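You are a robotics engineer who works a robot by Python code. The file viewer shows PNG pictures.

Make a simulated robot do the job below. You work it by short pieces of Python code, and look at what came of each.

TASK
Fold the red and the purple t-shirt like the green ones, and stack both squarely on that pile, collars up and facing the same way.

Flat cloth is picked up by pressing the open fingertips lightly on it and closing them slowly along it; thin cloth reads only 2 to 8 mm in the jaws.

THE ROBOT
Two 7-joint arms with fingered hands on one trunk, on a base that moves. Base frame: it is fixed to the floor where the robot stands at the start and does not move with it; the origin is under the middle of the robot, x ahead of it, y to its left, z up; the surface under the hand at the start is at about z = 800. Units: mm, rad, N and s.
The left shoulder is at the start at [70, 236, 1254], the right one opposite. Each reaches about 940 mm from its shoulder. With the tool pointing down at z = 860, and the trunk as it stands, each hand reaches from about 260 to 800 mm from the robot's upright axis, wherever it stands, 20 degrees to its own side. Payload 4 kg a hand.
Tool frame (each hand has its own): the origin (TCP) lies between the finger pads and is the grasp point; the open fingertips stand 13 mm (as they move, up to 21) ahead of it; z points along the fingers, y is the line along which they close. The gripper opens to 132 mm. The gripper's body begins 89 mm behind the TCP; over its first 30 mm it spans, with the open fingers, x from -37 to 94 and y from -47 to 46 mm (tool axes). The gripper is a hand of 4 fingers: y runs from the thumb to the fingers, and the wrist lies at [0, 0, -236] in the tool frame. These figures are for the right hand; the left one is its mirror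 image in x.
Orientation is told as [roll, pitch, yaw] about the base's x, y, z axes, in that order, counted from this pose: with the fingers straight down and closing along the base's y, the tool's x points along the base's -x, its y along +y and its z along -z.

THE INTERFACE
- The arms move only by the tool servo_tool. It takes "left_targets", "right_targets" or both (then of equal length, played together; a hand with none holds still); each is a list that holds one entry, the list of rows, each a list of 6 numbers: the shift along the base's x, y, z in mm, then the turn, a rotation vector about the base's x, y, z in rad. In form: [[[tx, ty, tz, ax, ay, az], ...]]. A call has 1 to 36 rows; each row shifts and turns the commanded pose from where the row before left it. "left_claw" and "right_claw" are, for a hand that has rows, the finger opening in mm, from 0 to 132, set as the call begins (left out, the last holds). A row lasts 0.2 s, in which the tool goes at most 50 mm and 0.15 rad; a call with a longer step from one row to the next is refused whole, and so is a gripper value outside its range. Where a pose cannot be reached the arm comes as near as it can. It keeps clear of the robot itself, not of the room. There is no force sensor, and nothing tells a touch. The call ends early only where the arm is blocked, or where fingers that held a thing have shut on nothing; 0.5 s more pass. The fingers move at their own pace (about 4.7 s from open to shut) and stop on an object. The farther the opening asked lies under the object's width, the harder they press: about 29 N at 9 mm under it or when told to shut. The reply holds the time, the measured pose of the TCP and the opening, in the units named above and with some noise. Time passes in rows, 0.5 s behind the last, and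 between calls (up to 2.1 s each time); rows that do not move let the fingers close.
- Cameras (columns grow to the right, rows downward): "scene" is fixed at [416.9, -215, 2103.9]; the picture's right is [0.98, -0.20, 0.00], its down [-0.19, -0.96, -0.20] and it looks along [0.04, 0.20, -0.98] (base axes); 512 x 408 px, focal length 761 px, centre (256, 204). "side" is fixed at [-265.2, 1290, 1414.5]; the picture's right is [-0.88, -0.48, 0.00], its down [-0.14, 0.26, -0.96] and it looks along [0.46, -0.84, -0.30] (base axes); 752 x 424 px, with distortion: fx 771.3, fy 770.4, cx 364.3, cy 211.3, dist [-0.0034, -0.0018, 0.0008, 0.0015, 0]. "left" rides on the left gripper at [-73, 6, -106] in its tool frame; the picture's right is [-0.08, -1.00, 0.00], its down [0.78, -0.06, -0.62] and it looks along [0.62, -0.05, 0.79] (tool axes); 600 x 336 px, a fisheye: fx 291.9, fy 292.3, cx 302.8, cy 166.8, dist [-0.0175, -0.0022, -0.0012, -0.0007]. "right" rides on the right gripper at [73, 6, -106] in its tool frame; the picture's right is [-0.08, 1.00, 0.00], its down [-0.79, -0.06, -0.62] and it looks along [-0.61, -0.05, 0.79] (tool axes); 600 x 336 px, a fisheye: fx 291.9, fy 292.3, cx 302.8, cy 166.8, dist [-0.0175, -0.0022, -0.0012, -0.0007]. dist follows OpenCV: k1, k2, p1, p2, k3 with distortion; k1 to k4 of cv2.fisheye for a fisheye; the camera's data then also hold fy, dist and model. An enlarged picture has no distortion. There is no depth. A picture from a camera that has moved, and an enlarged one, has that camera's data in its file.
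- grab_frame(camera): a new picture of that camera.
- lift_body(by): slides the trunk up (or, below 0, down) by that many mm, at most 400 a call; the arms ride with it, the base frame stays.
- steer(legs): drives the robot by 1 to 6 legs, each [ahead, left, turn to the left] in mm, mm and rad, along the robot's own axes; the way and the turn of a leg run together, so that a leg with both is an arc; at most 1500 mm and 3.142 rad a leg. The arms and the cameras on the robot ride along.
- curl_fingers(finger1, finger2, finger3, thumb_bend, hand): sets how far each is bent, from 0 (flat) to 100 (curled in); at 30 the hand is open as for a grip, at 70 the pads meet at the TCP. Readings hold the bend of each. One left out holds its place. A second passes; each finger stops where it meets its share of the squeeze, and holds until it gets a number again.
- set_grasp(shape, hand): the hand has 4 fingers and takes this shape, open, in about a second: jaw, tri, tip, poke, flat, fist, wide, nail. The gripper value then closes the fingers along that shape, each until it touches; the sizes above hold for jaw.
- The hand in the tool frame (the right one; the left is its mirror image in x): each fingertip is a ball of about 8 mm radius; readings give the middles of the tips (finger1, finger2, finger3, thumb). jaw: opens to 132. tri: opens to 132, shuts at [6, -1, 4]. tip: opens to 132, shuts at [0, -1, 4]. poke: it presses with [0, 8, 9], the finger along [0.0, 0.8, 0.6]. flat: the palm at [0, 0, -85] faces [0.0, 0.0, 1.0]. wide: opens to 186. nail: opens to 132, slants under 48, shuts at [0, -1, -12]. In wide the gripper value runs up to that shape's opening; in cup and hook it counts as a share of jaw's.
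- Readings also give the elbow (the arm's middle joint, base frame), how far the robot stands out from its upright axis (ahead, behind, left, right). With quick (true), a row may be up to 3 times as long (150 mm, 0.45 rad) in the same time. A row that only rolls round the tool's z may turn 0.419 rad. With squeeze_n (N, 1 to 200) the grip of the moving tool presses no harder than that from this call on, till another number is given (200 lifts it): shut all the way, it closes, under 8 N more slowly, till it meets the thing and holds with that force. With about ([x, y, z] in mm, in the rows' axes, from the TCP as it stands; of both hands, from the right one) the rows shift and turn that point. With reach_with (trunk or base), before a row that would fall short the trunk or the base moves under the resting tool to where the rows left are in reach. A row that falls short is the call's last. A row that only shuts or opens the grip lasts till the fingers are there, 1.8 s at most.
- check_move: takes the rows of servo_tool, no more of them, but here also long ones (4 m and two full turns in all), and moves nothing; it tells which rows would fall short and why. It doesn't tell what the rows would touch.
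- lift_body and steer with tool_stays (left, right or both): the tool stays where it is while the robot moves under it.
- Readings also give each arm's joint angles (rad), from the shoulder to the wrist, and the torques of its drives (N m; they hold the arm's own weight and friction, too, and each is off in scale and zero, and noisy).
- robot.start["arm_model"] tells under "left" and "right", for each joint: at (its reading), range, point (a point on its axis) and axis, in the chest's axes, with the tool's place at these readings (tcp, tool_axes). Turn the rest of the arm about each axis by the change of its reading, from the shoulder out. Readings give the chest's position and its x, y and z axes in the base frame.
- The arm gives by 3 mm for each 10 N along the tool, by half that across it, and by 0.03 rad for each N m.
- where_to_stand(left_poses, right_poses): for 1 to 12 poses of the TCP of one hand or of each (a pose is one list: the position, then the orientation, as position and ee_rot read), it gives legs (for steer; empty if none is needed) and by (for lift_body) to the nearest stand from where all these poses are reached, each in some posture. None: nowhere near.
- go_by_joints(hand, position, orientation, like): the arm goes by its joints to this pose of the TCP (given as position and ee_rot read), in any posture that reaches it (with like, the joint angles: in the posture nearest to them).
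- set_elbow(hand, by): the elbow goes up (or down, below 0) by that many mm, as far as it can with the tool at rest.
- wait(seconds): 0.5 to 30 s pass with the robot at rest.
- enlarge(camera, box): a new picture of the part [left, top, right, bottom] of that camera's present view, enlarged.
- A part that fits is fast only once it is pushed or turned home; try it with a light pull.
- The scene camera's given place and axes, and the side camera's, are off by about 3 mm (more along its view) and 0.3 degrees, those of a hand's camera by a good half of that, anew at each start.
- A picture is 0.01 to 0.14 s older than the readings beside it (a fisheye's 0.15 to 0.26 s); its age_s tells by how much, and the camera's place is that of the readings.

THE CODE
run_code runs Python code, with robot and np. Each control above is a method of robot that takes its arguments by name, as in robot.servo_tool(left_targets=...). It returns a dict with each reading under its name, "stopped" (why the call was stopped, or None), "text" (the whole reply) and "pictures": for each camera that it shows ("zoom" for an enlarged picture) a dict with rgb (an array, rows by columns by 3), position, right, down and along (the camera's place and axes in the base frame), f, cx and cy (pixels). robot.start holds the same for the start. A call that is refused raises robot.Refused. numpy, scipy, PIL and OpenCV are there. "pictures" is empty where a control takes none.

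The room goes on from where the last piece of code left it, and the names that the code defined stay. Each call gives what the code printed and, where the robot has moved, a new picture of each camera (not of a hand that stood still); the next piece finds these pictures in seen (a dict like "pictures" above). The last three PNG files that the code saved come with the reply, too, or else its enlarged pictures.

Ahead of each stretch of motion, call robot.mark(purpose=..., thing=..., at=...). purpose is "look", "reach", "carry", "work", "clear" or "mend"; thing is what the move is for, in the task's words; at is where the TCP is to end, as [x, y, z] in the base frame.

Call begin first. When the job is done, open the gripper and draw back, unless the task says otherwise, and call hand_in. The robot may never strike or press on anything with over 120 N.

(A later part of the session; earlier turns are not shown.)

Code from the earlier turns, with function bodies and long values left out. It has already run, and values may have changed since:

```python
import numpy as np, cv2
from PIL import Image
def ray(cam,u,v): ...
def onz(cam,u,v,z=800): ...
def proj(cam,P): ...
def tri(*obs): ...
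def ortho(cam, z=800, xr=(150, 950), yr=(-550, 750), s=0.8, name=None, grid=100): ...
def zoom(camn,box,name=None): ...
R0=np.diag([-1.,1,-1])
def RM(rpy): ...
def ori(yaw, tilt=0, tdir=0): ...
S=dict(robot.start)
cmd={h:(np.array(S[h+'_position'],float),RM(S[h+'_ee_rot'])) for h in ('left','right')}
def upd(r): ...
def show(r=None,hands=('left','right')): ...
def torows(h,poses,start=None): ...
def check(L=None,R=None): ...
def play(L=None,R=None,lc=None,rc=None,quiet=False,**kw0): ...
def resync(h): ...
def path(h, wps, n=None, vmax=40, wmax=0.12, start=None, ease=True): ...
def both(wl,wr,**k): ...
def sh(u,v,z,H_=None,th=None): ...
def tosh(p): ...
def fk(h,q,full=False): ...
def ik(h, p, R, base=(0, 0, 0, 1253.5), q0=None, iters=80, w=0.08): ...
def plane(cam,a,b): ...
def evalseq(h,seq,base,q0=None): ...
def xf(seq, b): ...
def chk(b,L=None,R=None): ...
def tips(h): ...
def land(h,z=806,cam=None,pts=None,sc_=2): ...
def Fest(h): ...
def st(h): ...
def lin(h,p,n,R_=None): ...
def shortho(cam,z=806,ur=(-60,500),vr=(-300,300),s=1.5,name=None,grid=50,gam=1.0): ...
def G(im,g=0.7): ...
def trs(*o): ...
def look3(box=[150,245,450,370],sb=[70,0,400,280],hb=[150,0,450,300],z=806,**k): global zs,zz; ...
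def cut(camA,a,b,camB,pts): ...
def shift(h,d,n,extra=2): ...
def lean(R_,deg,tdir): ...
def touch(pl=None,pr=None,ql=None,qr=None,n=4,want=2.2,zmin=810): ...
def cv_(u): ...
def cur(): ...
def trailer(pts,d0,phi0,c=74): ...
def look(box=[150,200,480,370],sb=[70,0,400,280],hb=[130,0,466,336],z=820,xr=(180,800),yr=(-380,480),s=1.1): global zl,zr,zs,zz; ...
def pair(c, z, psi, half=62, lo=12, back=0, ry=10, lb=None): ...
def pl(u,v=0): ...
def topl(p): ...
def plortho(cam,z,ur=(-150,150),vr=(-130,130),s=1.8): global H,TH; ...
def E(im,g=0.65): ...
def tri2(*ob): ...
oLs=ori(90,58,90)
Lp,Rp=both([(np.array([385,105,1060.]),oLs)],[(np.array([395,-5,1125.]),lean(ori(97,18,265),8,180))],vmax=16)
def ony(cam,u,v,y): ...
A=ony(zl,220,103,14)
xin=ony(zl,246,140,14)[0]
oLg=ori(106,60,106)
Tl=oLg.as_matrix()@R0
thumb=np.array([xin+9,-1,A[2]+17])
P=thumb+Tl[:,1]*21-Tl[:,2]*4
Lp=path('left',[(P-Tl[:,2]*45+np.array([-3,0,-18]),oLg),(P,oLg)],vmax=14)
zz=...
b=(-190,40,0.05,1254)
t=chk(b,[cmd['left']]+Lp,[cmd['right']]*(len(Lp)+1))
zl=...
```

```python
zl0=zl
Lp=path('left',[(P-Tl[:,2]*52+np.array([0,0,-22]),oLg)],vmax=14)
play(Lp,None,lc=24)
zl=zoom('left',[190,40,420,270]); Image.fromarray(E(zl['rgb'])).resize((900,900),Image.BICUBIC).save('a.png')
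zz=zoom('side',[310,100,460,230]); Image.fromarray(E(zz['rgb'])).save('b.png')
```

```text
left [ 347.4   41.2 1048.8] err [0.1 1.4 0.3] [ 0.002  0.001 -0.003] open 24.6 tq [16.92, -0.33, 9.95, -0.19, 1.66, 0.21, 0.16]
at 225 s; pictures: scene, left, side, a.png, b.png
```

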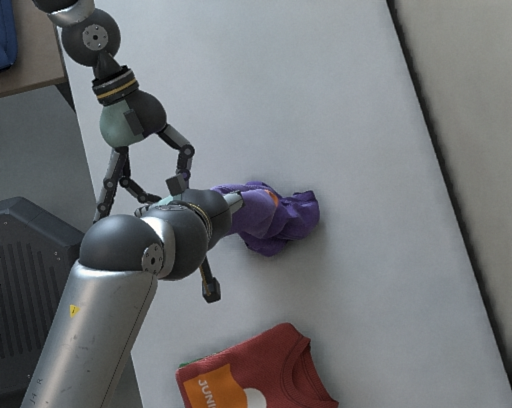

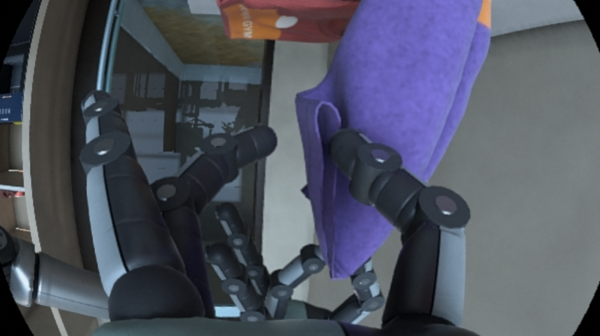

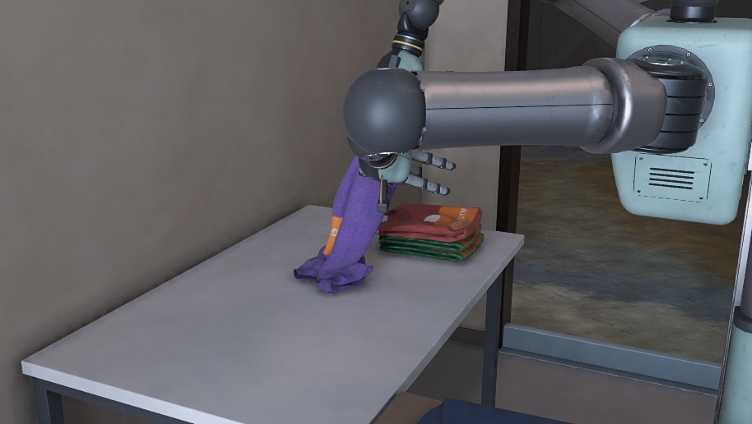

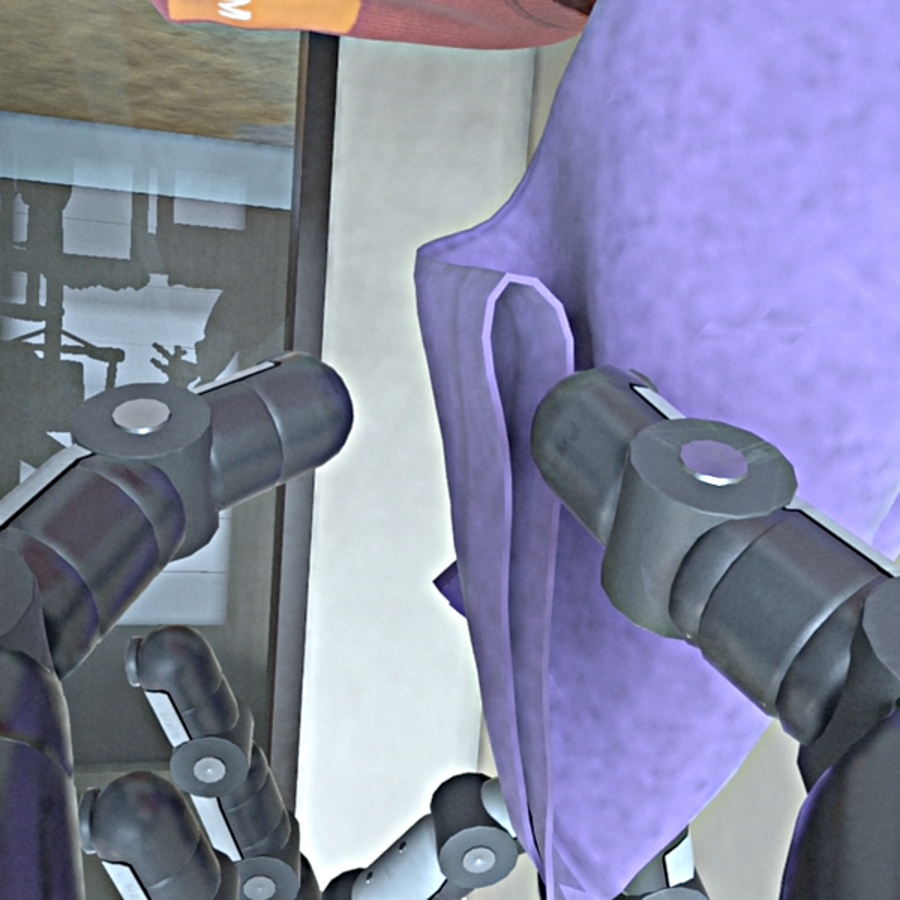

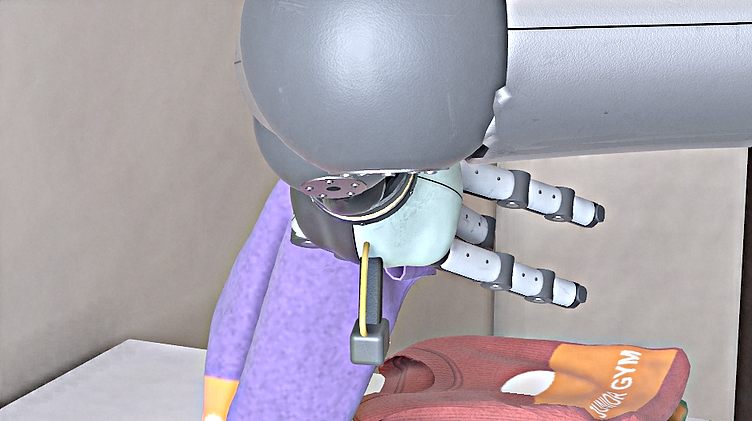

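```python
print('corner',tri2((zl0,224,100),(zl,341,184)),tri2((zl0,224,100),(zl,341,184),(zz,396,280)))
print('inner',tri2((zl0,254,135),(zl,381,228)),'outer',tri2((zl0,214,130),(zl,323,225)))
print('seam end',tri2((zl,278,168),(zz,437,270)))
print(tips('left').round())
```

```text
corner ([364.4, 19.9, 1025.4], [0.2, 0.2]) ([364.4, 21.7, 1025.6], [0.2, 0.7, 0.6])
inner ([374.9, 20.4, 1035.3], [0.5, 0.5]) outer ([361.5, 17.8, 1035.0], [0.1, 0.1])
seam end ([365.6, -35.7, 1017.6], [0.2, 0.2])
[[ 250.   31. 1032.]
 [ 329.   31. 1047.]
 [ 249.   11. 1075.]
 [ 369.   45. 1048.]]
at 225 s; pictures: none, as the robot has not moved
```

```python
off=cmd['left'][0]-tips('left')[3]
Lp=path('left',[(np.array([384,36,1044])+off,oLg),(np.array([385,7,1042])+off,oLg)],vmax=9)
play(Lp,None,quiet=True)
a=zoom('left',[190,40,420,270])
play(shift('left',[2,1,0],4,3),None,lc=0)
b_=zoom('left',[190,40,420,270]); Image.fromarray(np.hstack([E(a['rgb']),E(b_['rgb'])])).save('a.png')
```

```text
left [ 364.2    3.5 1043.3] err [-1.   0.4  0.3] [ 0.002  0.002 -0.005] open 0.0 tq [17.16, -0.14, 9.83, 0.14, 1.71, 0.07, 0.13]
at 230 s; pictures: scene, left, side, a.png
```

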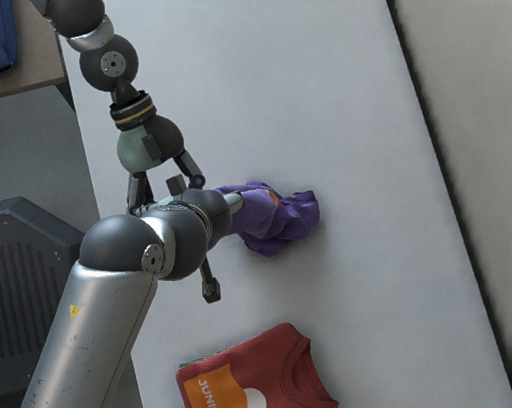

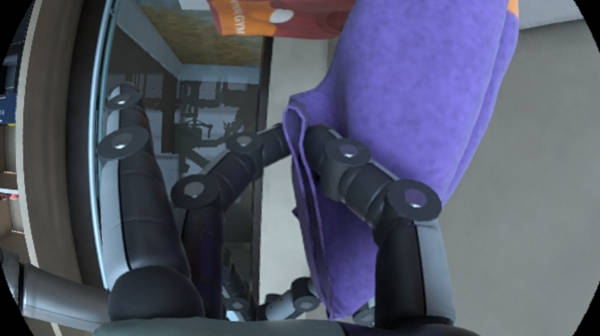

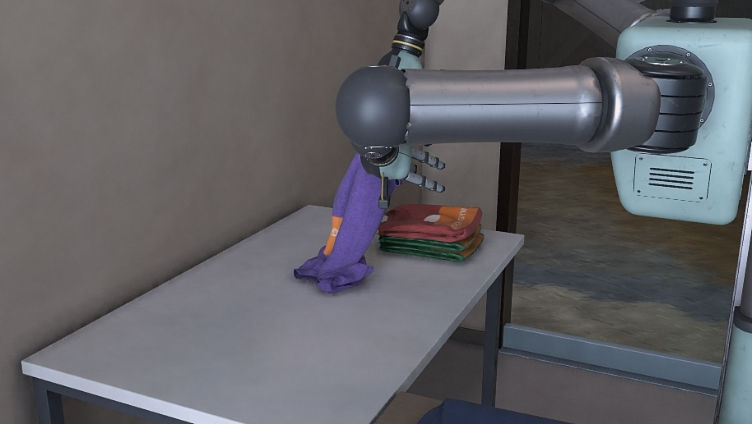

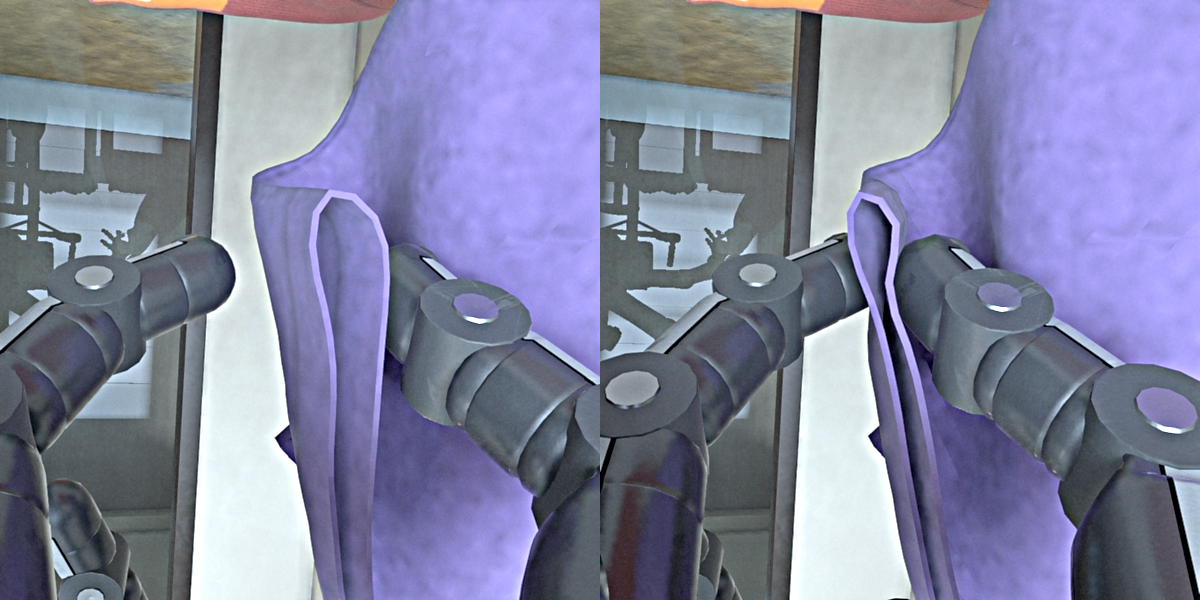

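```python
import inspect
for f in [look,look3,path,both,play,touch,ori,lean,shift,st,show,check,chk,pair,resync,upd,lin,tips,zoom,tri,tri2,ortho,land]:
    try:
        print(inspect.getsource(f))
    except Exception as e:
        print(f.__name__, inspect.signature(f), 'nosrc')
print(cmd)
st()
```

```text
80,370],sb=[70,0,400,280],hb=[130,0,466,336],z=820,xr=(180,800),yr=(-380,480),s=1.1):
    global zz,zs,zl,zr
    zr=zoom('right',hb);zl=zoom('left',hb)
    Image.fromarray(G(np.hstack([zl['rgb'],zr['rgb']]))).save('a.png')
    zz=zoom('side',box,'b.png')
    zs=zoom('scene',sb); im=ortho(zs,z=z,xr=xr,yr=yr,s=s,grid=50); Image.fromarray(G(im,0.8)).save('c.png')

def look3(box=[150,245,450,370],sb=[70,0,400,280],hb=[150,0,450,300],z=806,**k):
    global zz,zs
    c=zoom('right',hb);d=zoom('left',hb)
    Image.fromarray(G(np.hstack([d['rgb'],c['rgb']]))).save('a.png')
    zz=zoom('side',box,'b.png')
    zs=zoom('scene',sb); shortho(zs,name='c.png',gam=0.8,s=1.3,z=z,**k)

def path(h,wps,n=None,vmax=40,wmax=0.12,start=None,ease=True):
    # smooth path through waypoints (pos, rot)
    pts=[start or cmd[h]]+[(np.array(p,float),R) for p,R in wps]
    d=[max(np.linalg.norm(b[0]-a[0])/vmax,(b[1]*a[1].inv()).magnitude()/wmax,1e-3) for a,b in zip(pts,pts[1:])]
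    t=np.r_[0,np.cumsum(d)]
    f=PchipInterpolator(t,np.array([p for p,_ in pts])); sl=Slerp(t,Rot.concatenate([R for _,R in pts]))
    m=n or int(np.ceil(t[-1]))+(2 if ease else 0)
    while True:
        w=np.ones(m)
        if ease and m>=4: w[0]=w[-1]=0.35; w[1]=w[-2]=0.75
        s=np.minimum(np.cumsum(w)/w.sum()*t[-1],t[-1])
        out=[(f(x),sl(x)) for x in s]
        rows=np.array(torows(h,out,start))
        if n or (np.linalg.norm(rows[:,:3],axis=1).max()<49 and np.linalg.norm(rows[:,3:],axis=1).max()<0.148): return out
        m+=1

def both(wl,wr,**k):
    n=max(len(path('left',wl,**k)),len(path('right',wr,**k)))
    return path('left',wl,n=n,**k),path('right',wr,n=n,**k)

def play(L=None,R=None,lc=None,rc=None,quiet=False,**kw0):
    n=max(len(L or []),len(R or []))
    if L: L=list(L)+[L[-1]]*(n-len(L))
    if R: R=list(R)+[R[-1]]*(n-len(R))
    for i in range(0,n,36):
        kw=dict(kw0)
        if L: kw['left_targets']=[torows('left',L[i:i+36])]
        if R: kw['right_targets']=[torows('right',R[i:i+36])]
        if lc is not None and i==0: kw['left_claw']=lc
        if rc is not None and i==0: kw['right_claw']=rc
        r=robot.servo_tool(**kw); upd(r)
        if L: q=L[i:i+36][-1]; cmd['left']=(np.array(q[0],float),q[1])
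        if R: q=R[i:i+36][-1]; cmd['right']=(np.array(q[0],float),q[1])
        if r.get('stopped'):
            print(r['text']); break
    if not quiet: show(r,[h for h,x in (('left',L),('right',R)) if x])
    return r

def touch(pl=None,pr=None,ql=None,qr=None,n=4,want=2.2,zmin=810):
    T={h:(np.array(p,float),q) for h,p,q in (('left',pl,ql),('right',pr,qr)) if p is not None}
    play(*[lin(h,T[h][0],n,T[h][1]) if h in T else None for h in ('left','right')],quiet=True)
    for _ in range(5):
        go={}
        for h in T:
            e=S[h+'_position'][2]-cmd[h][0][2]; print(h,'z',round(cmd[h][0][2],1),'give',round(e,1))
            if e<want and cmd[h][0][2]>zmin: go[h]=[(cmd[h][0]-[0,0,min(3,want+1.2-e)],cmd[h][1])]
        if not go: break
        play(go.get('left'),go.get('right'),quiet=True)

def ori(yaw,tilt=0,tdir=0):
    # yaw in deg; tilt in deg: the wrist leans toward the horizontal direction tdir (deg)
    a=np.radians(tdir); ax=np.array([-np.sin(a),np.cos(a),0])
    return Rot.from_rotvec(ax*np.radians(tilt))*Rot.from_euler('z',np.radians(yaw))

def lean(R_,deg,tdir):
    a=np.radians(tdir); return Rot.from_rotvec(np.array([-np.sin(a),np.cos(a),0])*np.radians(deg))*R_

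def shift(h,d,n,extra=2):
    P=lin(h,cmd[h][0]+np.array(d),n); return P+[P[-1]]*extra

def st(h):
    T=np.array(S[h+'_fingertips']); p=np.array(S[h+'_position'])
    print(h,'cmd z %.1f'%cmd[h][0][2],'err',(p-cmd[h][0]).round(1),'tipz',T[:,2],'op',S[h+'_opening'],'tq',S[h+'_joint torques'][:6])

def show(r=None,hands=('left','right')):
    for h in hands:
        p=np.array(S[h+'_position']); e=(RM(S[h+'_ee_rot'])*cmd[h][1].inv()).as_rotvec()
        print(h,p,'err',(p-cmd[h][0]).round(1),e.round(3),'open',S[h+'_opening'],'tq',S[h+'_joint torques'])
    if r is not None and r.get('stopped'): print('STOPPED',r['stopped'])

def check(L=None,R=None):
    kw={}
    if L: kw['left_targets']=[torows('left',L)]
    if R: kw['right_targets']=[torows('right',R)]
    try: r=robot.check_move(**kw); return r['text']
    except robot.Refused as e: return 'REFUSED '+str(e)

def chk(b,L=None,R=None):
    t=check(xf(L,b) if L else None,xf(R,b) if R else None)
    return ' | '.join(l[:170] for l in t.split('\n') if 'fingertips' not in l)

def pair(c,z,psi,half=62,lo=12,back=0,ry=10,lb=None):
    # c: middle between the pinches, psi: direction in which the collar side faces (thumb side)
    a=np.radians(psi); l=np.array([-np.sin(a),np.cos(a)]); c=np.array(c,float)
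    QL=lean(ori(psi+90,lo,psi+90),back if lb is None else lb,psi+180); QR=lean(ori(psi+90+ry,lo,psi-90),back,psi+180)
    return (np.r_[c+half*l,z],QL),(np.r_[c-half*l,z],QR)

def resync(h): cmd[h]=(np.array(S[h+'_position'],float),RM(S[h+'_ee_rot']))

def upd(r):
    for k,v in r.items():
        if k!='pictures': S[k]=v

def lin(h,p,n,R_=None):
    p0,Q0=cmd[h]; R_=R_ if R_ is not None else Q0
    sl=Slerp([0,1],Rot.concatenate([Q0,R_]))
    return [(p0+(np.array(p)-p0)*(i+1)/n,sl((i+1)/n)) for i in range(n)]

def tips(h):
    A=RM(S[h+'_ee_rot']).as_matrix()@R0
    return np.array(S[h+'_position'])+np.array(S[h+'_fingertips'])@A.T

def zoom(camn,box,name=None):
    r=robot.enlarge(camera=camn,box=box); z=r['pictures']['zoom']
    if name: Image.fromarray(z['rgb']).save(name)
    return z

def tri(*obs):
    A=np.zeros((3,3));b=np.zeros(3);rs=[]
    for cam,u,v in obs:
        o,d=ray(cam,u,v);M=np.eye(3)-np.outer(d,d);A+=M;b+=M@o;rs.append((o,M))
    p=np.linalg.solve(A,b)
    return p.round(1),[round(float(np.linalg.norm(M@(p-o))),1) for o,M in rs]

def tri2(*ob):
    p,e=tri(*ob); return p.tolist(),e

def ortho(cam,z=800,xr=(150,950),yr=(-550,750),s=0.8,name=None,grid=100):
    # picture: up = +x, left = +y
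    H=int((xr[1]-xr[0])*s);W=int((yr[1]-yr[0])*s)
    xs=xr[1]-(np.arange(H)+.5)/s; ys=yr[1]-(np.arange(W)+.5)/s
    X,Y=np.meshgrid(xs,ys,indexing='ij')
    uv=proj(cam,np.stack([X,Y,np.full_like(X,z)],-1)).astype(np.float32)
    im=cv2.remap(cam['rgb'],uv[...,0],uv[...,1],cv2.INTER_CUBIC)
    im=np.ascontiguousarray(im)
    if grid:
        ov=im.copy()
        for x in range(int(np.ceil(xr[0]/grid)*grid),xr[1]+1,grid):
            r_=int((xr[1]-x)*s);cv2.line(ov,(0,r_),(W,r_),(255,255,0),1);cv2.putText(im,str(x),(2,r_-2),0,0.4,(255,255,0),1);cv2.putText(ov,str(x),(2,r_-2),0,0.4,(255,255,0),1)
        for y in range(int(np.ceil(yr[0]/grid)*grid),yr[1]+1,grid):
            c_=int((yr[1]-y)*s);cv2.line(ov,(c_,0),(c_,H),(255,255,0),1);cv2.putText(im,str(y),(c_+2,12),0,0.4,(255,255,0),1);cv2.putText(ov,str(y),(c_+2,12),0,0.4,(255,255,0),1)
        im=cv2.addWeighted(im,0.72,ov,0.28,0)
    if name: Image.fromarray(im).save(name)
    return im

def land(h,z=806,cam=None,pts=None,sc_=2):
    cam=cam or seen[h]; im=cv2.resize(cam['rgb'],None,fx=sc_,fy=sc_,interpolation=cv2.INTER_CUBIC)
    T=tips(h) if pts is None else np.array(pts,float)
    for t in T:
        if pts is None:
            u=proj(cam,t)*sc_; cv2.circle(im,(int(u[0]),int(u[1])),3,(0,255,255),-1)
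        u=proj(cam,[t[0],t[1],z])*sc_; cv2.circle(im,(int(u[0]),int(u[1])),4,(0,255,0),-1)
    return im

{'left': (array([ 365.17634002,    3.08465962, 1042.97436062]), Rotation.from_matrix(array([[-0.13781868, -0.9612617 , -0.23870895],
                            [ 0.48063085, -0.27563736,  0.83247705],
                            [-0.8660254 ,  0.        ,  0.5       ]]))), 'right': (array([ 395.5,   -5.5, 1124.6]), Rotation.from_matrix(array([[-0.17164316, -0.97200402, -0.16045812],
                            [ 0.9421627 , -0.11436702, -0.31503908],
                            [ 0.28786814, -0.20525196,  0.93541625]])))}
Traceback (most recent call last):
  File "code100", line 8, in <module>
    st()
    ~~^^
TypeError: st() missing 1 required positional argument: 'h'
at 230 s; pictures: none, as the robot has not moved
```

```python
show()
a=robot.grab_frame(camera='side')['pictures']['side']; b=robot.grab_frame(camera='scene')['pictures']['scene']
c=robot.grab_frame(camera='left')['pictures']['left']; d=robot.grab_frame(camera='right')['pictures']['right']
Image.fromarray(G(np.hstack([c['rgb'],d['rgb']]))).save('a.png')
Image.fromarray(a['rgb']).save('b.png')
Image.fromarray(cv2.resize(b['rgb'],None,fx=2,fy=2,interpolation=cv2.INTER_CUBIC)).save('c.png')
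print(S.keys())
```

```text
left [ 364.2    3.5 1043.3] err [-1.   0.4  0.3] [ 0.002  0.002 -0.005] open 0.0 tq [17.16, -0.14, 9.83, 0.14, 1.71, 0.07, 0.13]
right [ 395.4   -5.6 1124.8] err [-0.1 -0.1  0.2] [ 0.    -0.002 -0.001] open 1.0 tq [19.04, -0.78, 8.48, -3.02, 0.72, 0.04, 0.07]
dict_keys(['stopped', 'text', 'time_s', 'left_position', 'left_ee_rot', 'left_opening', 'left_shape', 'left_bend', 'left_fingertips', 'left_joint angles', 'left_joint torques', 'left_elbow', 'right_position', 'right_ee_rot', 'right_opening', 'right_shape', 'right_bend', 'right_fingertips', 'right_joint angles', 'right_joint torques', 'right_elbow', 'trunk travel left (down, up)', 'robot x, y, heading', 'stands out', 'chest position', 'chest axes', 'pictures', 'arm_model', "left joints allow a turn about the tool's z of", "right joints allow a turn about the tool's z of"])
at 230 s; pictures: a.png, b.png, c.png
```

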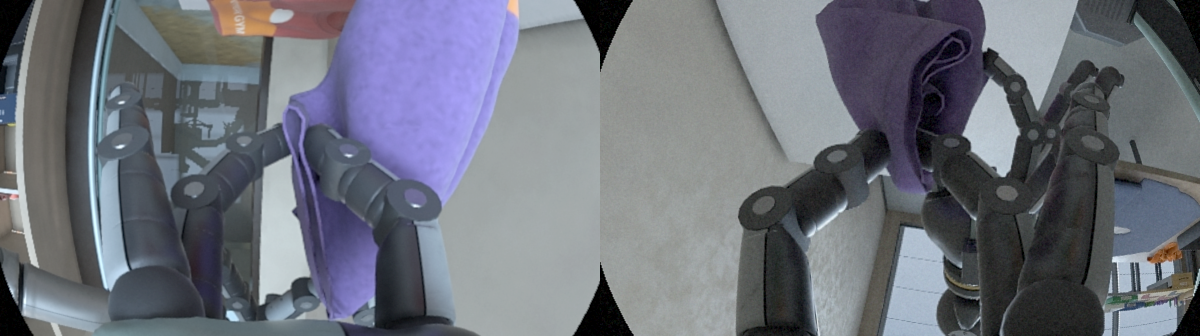

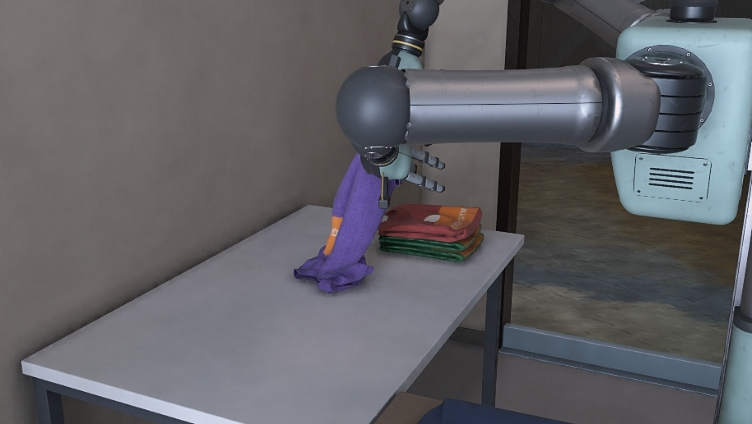

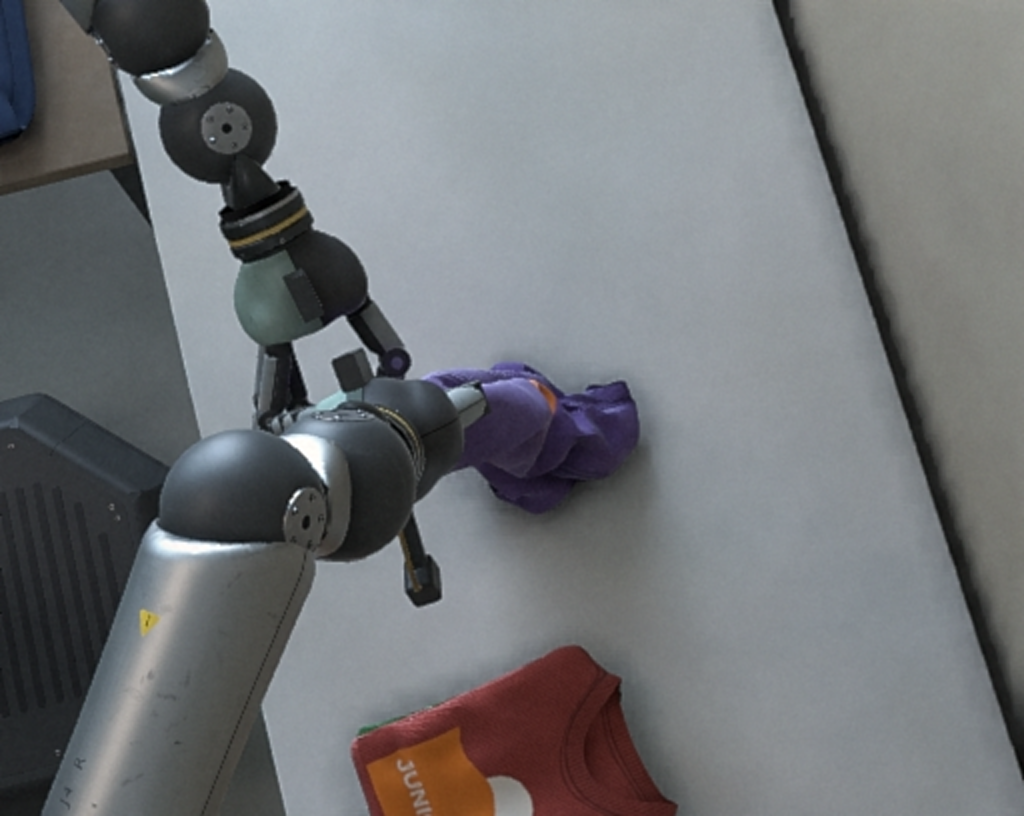

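```python
pR,qR=cmd['right']; pL,qL=cmd['left']
zt=qR.apply([0,0,1])
print(zt)
oRw=ori(80,55,260)
for tl,td,yw in ((60,106,106),(70,106,106),(70,120,120),(75,130,130)):
    Lp=path('left',[((372,30,1200),ori(yw,tl,td)),((380,40,1370),ori(yw,tl,td))])
    print(tl,td,check(Lp,None)[:200])
Rp=path('right',[(pR+zt*45,qR),((385,-110,1170),ori(90,35,265)),((370,-190,1100),oRw)])
print(check(None,Rp)[:300])
print(S['trunk travel left (down, up)'],S['robot x, y, heading'],S['chest position'])
```

```text
[-0.16045812 -0.31503908  0.93541625]
60 106 every row is in reach
left fingertips at the last pose, as now bent (base frame): [[292.0, 28.0, 1350.0], [372.0, 33.0, 1367.0], [302.0, 6.0, 1389.0], [388.0, 39.0, 1368.0]]
70 106 every row is in reach
left fingertips at the last pose, as now bent (base frame): [[293.0, 24.0, 1348.0], [373.0, 32.0, 1368.0], [301.0, 9.0, 1391.0], [388.0, 39.0, 1368.0]]
70 120 every row is in reach
left fingertips at the last pose, as now bent (base frame): [[299.0, 4.0, 1348.0], [375.0, 31.0, 1368.0], [311.0, -9.0, 1391.0], [389.0, 41.0, 1368.0]]
75 130 every row is in reach
left fingertips at the last pose, as now bent (base frame): [[308.0, -11.0, 1348.0], [377.0, 30.0, 1368.0], [320.0, -19.0, 1392.0], [389.0, 42.0, 1369.0]]
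every row is in reach
right fingertips at the last pose, as now bent (base frame): [[281.0, -187.0, 1081.0], [365.0, -183.0, 1097.0], [286.0, -161.0, 1119.0], [382.0, -189.0, 1099.0]]
[-734.0, 206.0] [-189.7, 41.1, 0.05] [-185.6, 42.6, 1254.8]
at 230 s; pictures: scene, side
```

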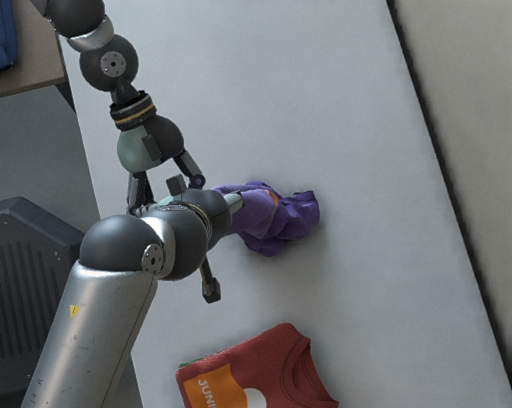

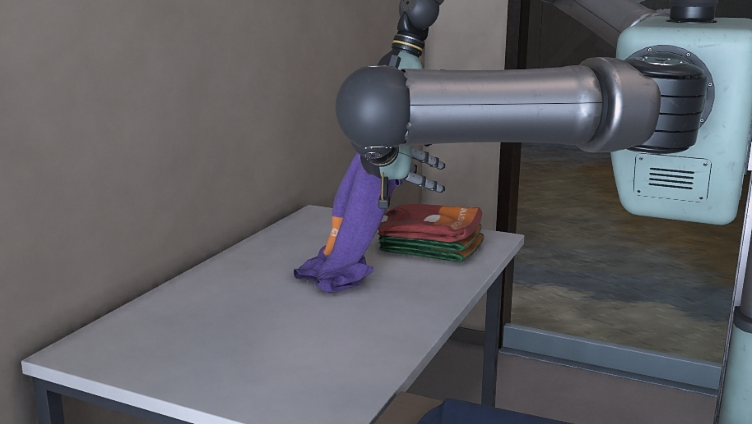

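```python
robot.mark(purpose='clear',thing='purple t-shirt',at=[375,-150,1150])
Rp=[cmd['right']]*3+path('right',[(pR+zt*35+[0,-5,0],qR),((385,-90,1175),ori(92,32,262)),((375,-150,1150),ori(85,45,260))])
r=play(None,Rp,rc=50)
```

```text
right [ 374.5 -151.  1150.3] err [-0.5 -1.   0.3] [ 0.005 -0.    -0.004] open 50.6 tq [15.68, -5.04, 9.02, -0.95, 1.02, 0.53, 0.08]
at 234 s; pictures: scene, right, side
```

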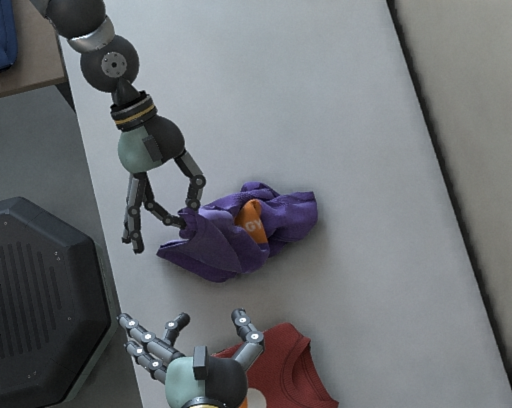

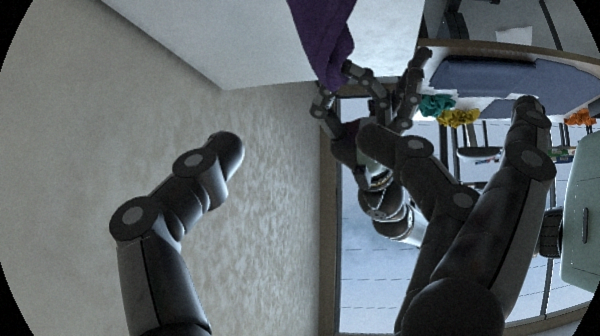

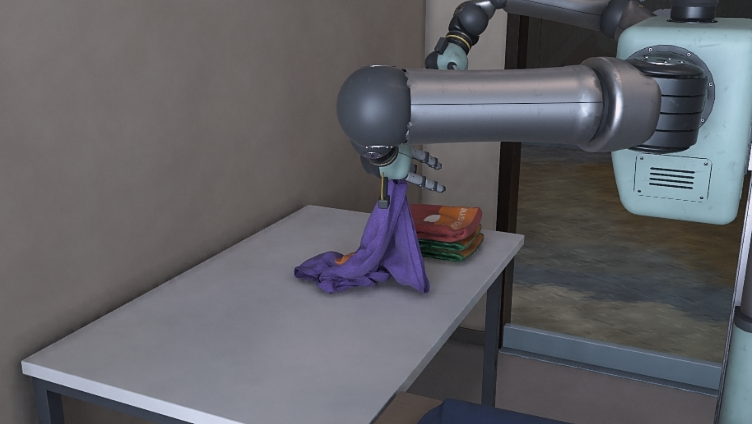

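```python
robot.mark(purpose='carry',thing='purple t-shirt',at=[400,50,1360])
oLh=ori(106,65,106)
Lp,Rp=both([((385,25,1190),ori(106,62,106)),((400,50,1360),oLh)],[((372,-165,1110),ori(84,58,260))],vmax=32)
print(check(Lp,Rp)[:60])
r=play(Lp,Rp)
zr=zoom('right',[130,0,466,336]); Image.fromarray(G(zr['rgb'])).save('a.png')
zz=zoom('side',[220,0,520,300],'b.png')
zs=zoom('scene',[100,80,360,340],'c.png')
```

```text
every row is in reach
left fingertips at the last pose, as n
left [ 399.5   51.3 1360.1] err [-0.5  1.3  0.1] [ 0.006 -0.003 -0.003] open 0.0 tq [17.34, -1.62, 9.61, -3.85, 1.68, -0.26, 0.13]
right [ 372.  -163.4 1109.7] err [ 0.   1.6 -0.3] [-0.001 -0.002 -0.004] open 50.6 tq [13.01, -2.97, 9.68, 0.31, 1.33, 0.45, 0.21]
at 238 s; pictures: scene, right, left, side, a.png, b.png, c.png
```

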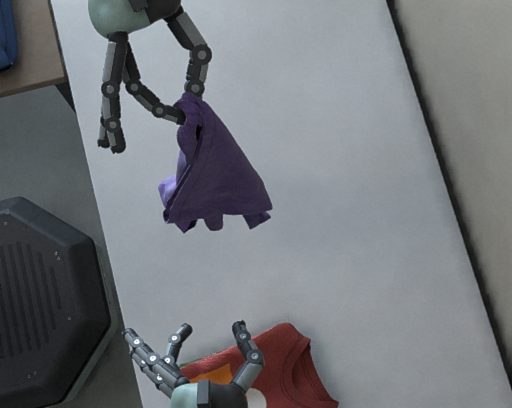

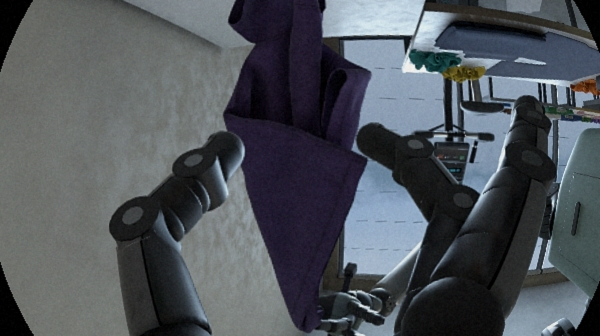

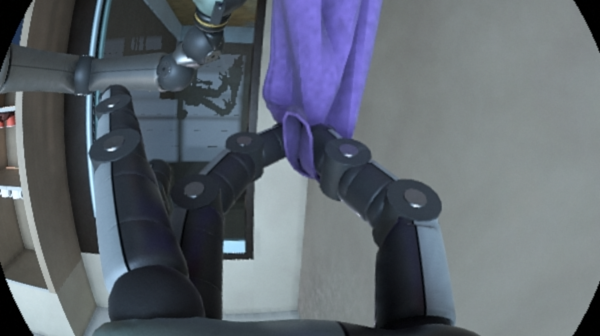

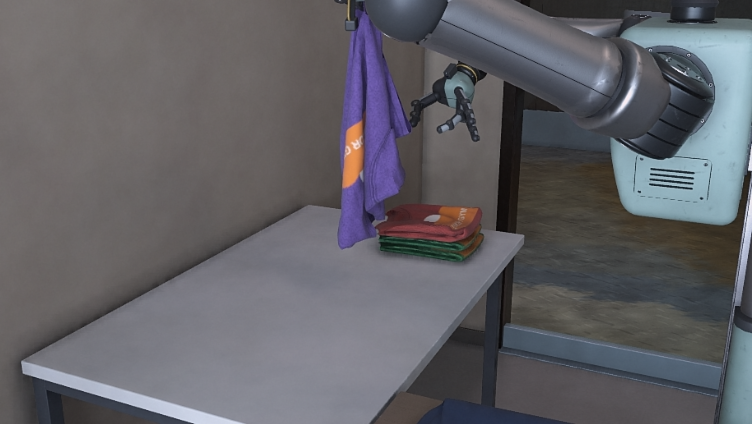

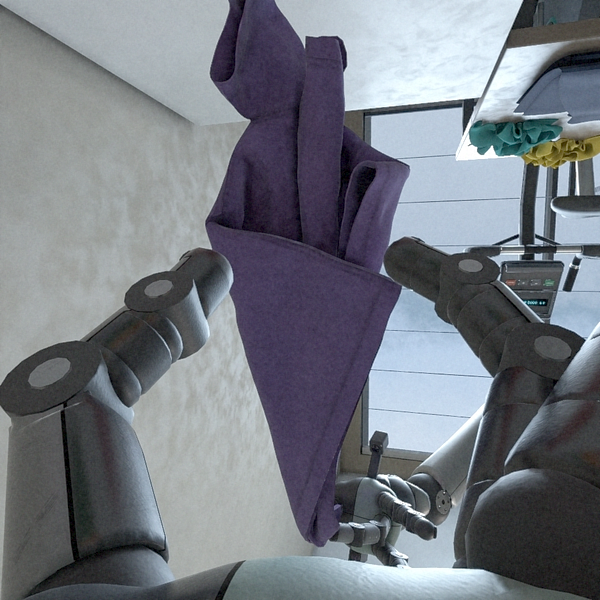

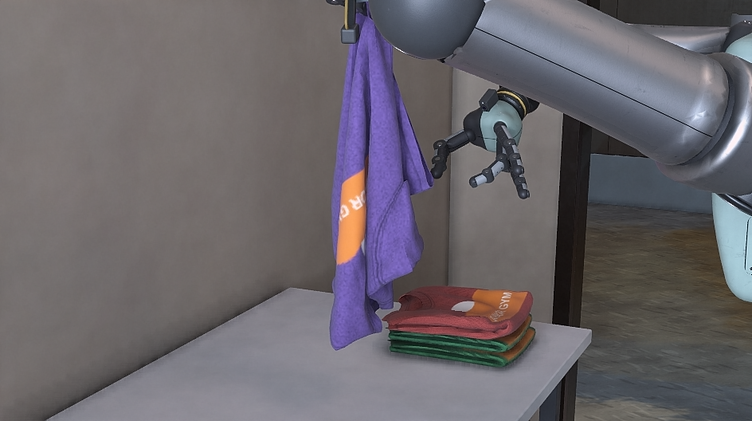

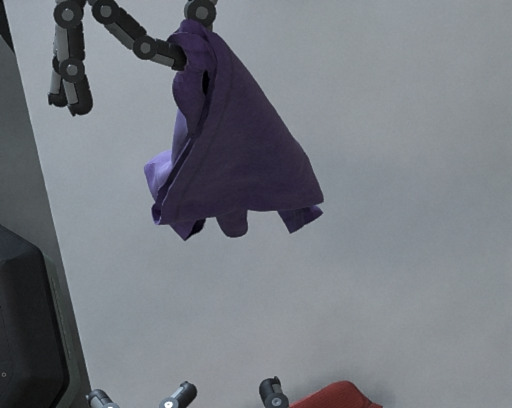

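```python
print('B',tri2((zr,402,287),(zz,432,187),(zs,160,222)))
print('seam end',tri2((zr,208,222),(zs,322,202)))
z1=zoom('right',[290,90,410,210]); Image.fromarray(E(z1['rgb']) if False else G(z1['rgb'])).save('a.png')
z2=zoom('side',[350,70,450,170],'b.png')
z3=zoom('scene',[140,140,250,250]); Image.fromarray(G(z3['rgb'])).save('c.png')
```

```text
B ([340.3, -15.5, 1124.8], [4.5, 4.5, 1.8])
seam end ([478.1, -18.3, 1079.1], [1.2, 1.2])
at 240 s; pictures: a.png, b.png, c.png
```

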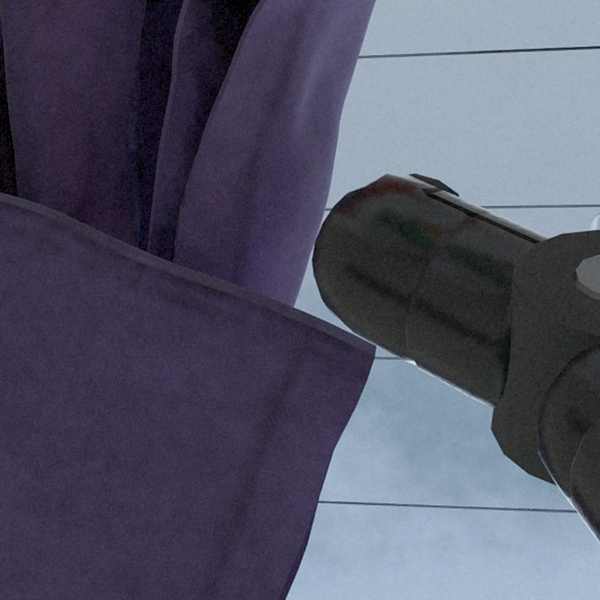

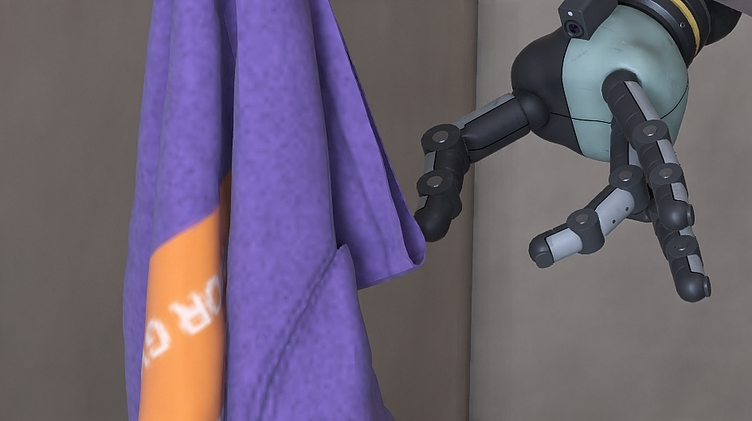

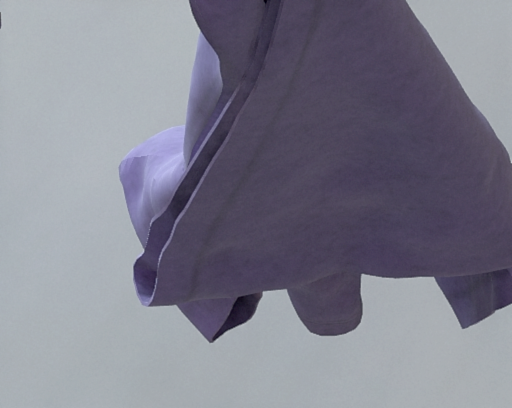

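```python
Bc=np.array(tri((z1,375,348),(z3,152,305))[0]); print(Bc, tri2((z1,375,348),(z3,152,305),(z2,421,266)))
print('sleeve',tri2((zr,410,168),(zs,146,167)), tri2((zr,410,168),(zs,146,167),(zz,424,250)))
print('cuff',tri2((zr,355,165),(zs,186,239)))
# hem point
for u in [(z1,287,598)]:
    o,d=ray(*u)
    for t in (230,250,270,290):
        p=o+d*t; print(t,p.round(0),proj(z3,p).round(0),proj(z2,p).round(0))
for yw,tl in ((20,75),(25,70),(30,70),(20,85),(15,70)):
    q=ori(yw,tl,180+yw); z_=q.apply([0,0,1])
    P=np.array([366,-10,1137.])
    Rp=path('right',[(P+z_*95+[0,-15,0],q),(P,q)])
    print(yw,tl,check(None,Rp)[:260].replace('\n',' '))
```

```text
[ 337.3  -17.9 1125. ] ([339.2, -16.1, 1124.6], [2.8, 2.0, 4.3])
sleeve ([329.0, 54.8, 1031.1], [0.9, 0.9]) ([329.1, 46.4, 1042.9], [9.8, 5.6, 9.1])
cuff ([361.6, -21.8, 1044.6], [7.0, 7.0])
230 [ 352.  -69. 1163.] [206. 423.] [455. 161.]
250 [ 352.  -49. 1168.] [195. 365.] [437. 157.]
270 [ 353.  -30. 1173.] [185. 306.] [418. 152.]
290 [ 353.  -11. 1178.] [174. 247.] [399. 147.]
20 75 right hand would fall short: row 6, 7, 8, 9, 10, 11 (row 6: joint 4 at its end (1 is at the shoulder); short by 8.0 mm and 0.052 rad; another posture of the arm reaches the last pose; with reach_with the robot looks for a place from which the rows are in reach
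25 70 right hand would fall short: row 6, 7, 8, 9, 10 (row 6: joint 4 at its end (1 is at the shoulder); short by 8.0 mm and 0.052 rad; another posture of the arm reaches the last pose; with reach_with the robot looks for a place from which the rows are in reach) ri
30 70 right hand would fall short: row 7, 8, 9, 10 (row 7: joint 4 at its end (1 is at the shoulder); short by 14.0 mm and 0.105 rad; another posture of the arm reaches the last pose; with reach_with the robot looks for a place from which the rows are in reach) righ
20 85 right hand would fall short: row 7, 8, 9, 10, 11, 12 (row 7: joint 4 at its end (1 is at the shoulder); short by 13.0 mm and 0.105 rad; another posture of the arm reaches the last pose; with reach_with the robot looks for a place from which the rows are in rea
15 70 right hand would fall short: row 6, 7, 8, 9, 10, 11, 12 (row 6: joint 4 at its end (1 is at the shoulder); short by 5.0 mm and 0.035 rad; another posture of the arm reaches the last pose; with reach_with the robot looks for a place from which the rows are in r
at 240 s; pictures: scene, side
```

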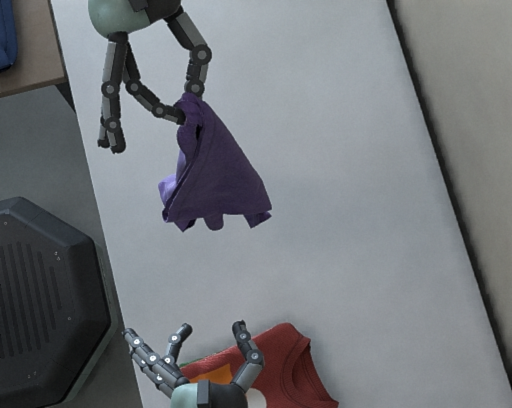

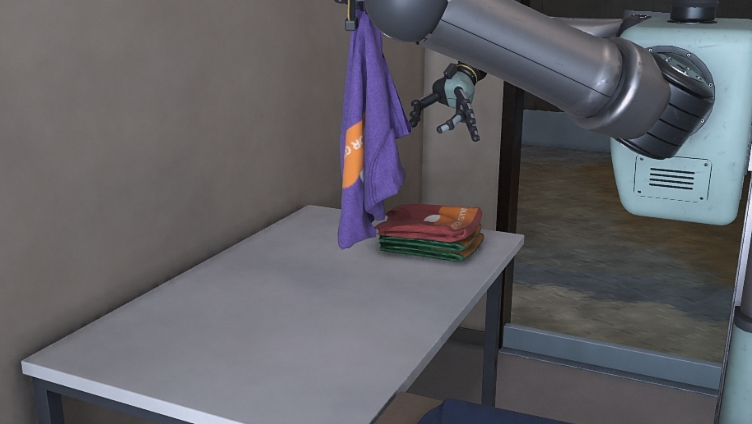

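```python
show()
for dx in (60,90,120):
  for yw,tl in ((25,70),(20,75),(30,60)):
    q=ori(yw,tl,180+yw); z_=q.apply([0,0,1])
    P=np.array([366+dx,-10,1137.])
    Rp=path('right',[(P+z_*85+[0,-12,0],q),(P,q)])
    Lp=path('left',[((400+dx,50,1360),oLh)],n=len(Rp))
    print(dx,yw,tl,check(Lp,Rp)[:150].replace('\n',' '))
```

```text
left [ 399.5   51.3 1360.1] err [-0.5  1.3  0.1] [ 0.006 -0.003 -0.003] open 0.0 tq [17.34, -1.62, 9.61, -3.85, 1.68, -0.26, 0.13]
right [ 372.  -163.4 1109.7] err [ 0.   1.6 -0.3] [-0.001 -0.002 -0.004] open 50.6 tq [13.01, -2.97, 9.68, 0.31, 1.33, 0.45, 0.21]
60 25 70 right hand would fall short: row 9, 10 (row 9: joint 4 at its end (1 is at the shoulder); short by 12.0 mm and 0.087 rad; another posture of the arm r
60 20 75 right hand would fall short: row 9, 10, 11 (row 9: joint 4 at its end (1 is at the shoulder); short by 14.0 mm and 0.122 rad; another posture of the a
60 30 60 every row is in reach left fingertips at the last pose, as now bent (base frame): [[371.0, 37.0, 1340.0], [453.0, 42.0, 1357.0], [389.0, 17.0, 1379.0]
90 25 70 every row is in reach left fingertips at the last pose, as now bent (base frame): [[401.0, 37.0, 1340.0], [482.0, 42.0, 1357.0], [419.0, 17.0, 1379.0]
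90 20 75 every row is in reach left fingertips at the last pose, as now bent (base frame): [[401.0, 37.0, 1340.0], [483.0, 42.0, 1357.0], [419.0, 17.0, 1379.0]
90 30 60 every row is in reach left fingertips at the last pose, as now bent (base frame): [[401.0, 37.0, 1340.0], [482.0, 42.0, 1357.0], [419.0, 17.0, 1379.0]
120 25 70 every row is in reach left fingertips at the last pose, as now bent (base frame): [[431.0, 37.0, 1340.0], [512.0, 42.0, 1357.0], [449.0, 17.0, 1379.0]
120 20 75 every row is in reach left fingertips at the last pose, as now bent (base frame): [[431.0, 37.0, 1340.0], [512.0, 42.0, 1357.0], [449.0, 17.0, 1379.0]
120 30 60 every row is in reach left fingertips at the last pose, as now bent (base frame): [[431.0, 37.0, 1340.0], [513.0, 42.0, 1357.0], [449.0, 17.0, 1379.0]
at 240 s; pictures: scene, side
```

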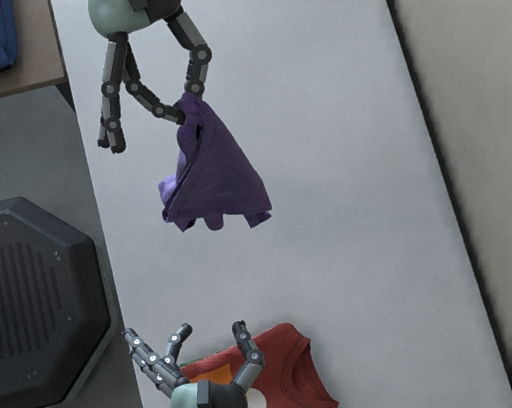

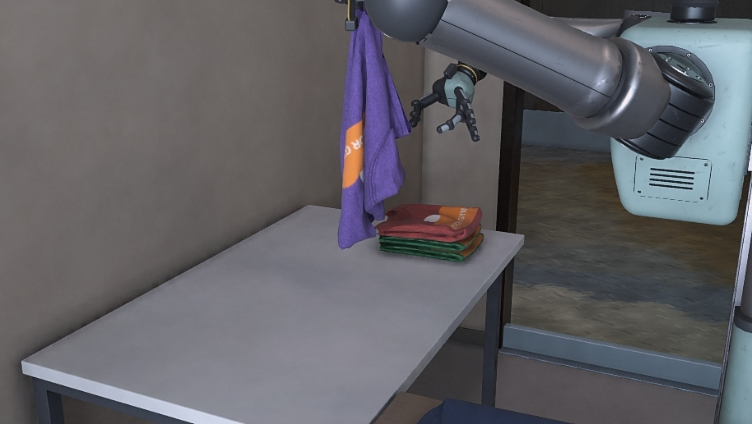

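```python
qB=ori(25,66,205); zB=qB.apply([0,0,1]); PB=np.array([456,-10,1137.])
robot.mark(purpose='reach',thing='purple t-shirt hem corner',at=PB.tolist())
Lp,Rp=both([((490,50,1360),oLh)],[(PB+zB*68+[0,-3,-8],qB)])
print(check(Lp,Rp)[:40],len(Lp))
r=play(Lp,Rp,rc=44)
zr=zoom('right',[150,0,450,300]); 
Image.fromarray(G(zr['rgb'])).save('a.png')
zz=zoom('side',[270,20,450,200],'b.png')
zs=zoom('scene',[170,100,370,300]); Image.fromarray(G(zs['rgb'])).save('c.png')
print(tips('right').round(0))
```

```text
every row is in reach
left fingertips at 11
left [ 489.    51.5 1359.6] err [-1.   1.5 -0.4] [ 0.004 -0.003 -0.002] open 0.0 tq [19.38, -1.38, 8.98, -3.11, 1.64, -0.12, 0.19]
right [ 398.4  -36.6 1157. ] err [-1.3  2.7  0.3] [ 0.002  0.001 -0.001] open 44.3 tq [14.27, -1.43, 8.15, -0.91, 1.33, -0.54, -0.03]
[[ 337.   48. 1141.]
 [ 390.   -8. 1155.]
 [ 354.   55. 1183.]
 [ 413.  -64. 1155.]]
at 244 s; pictures: scene, right, left, side, a.png, b.png, c.png
```

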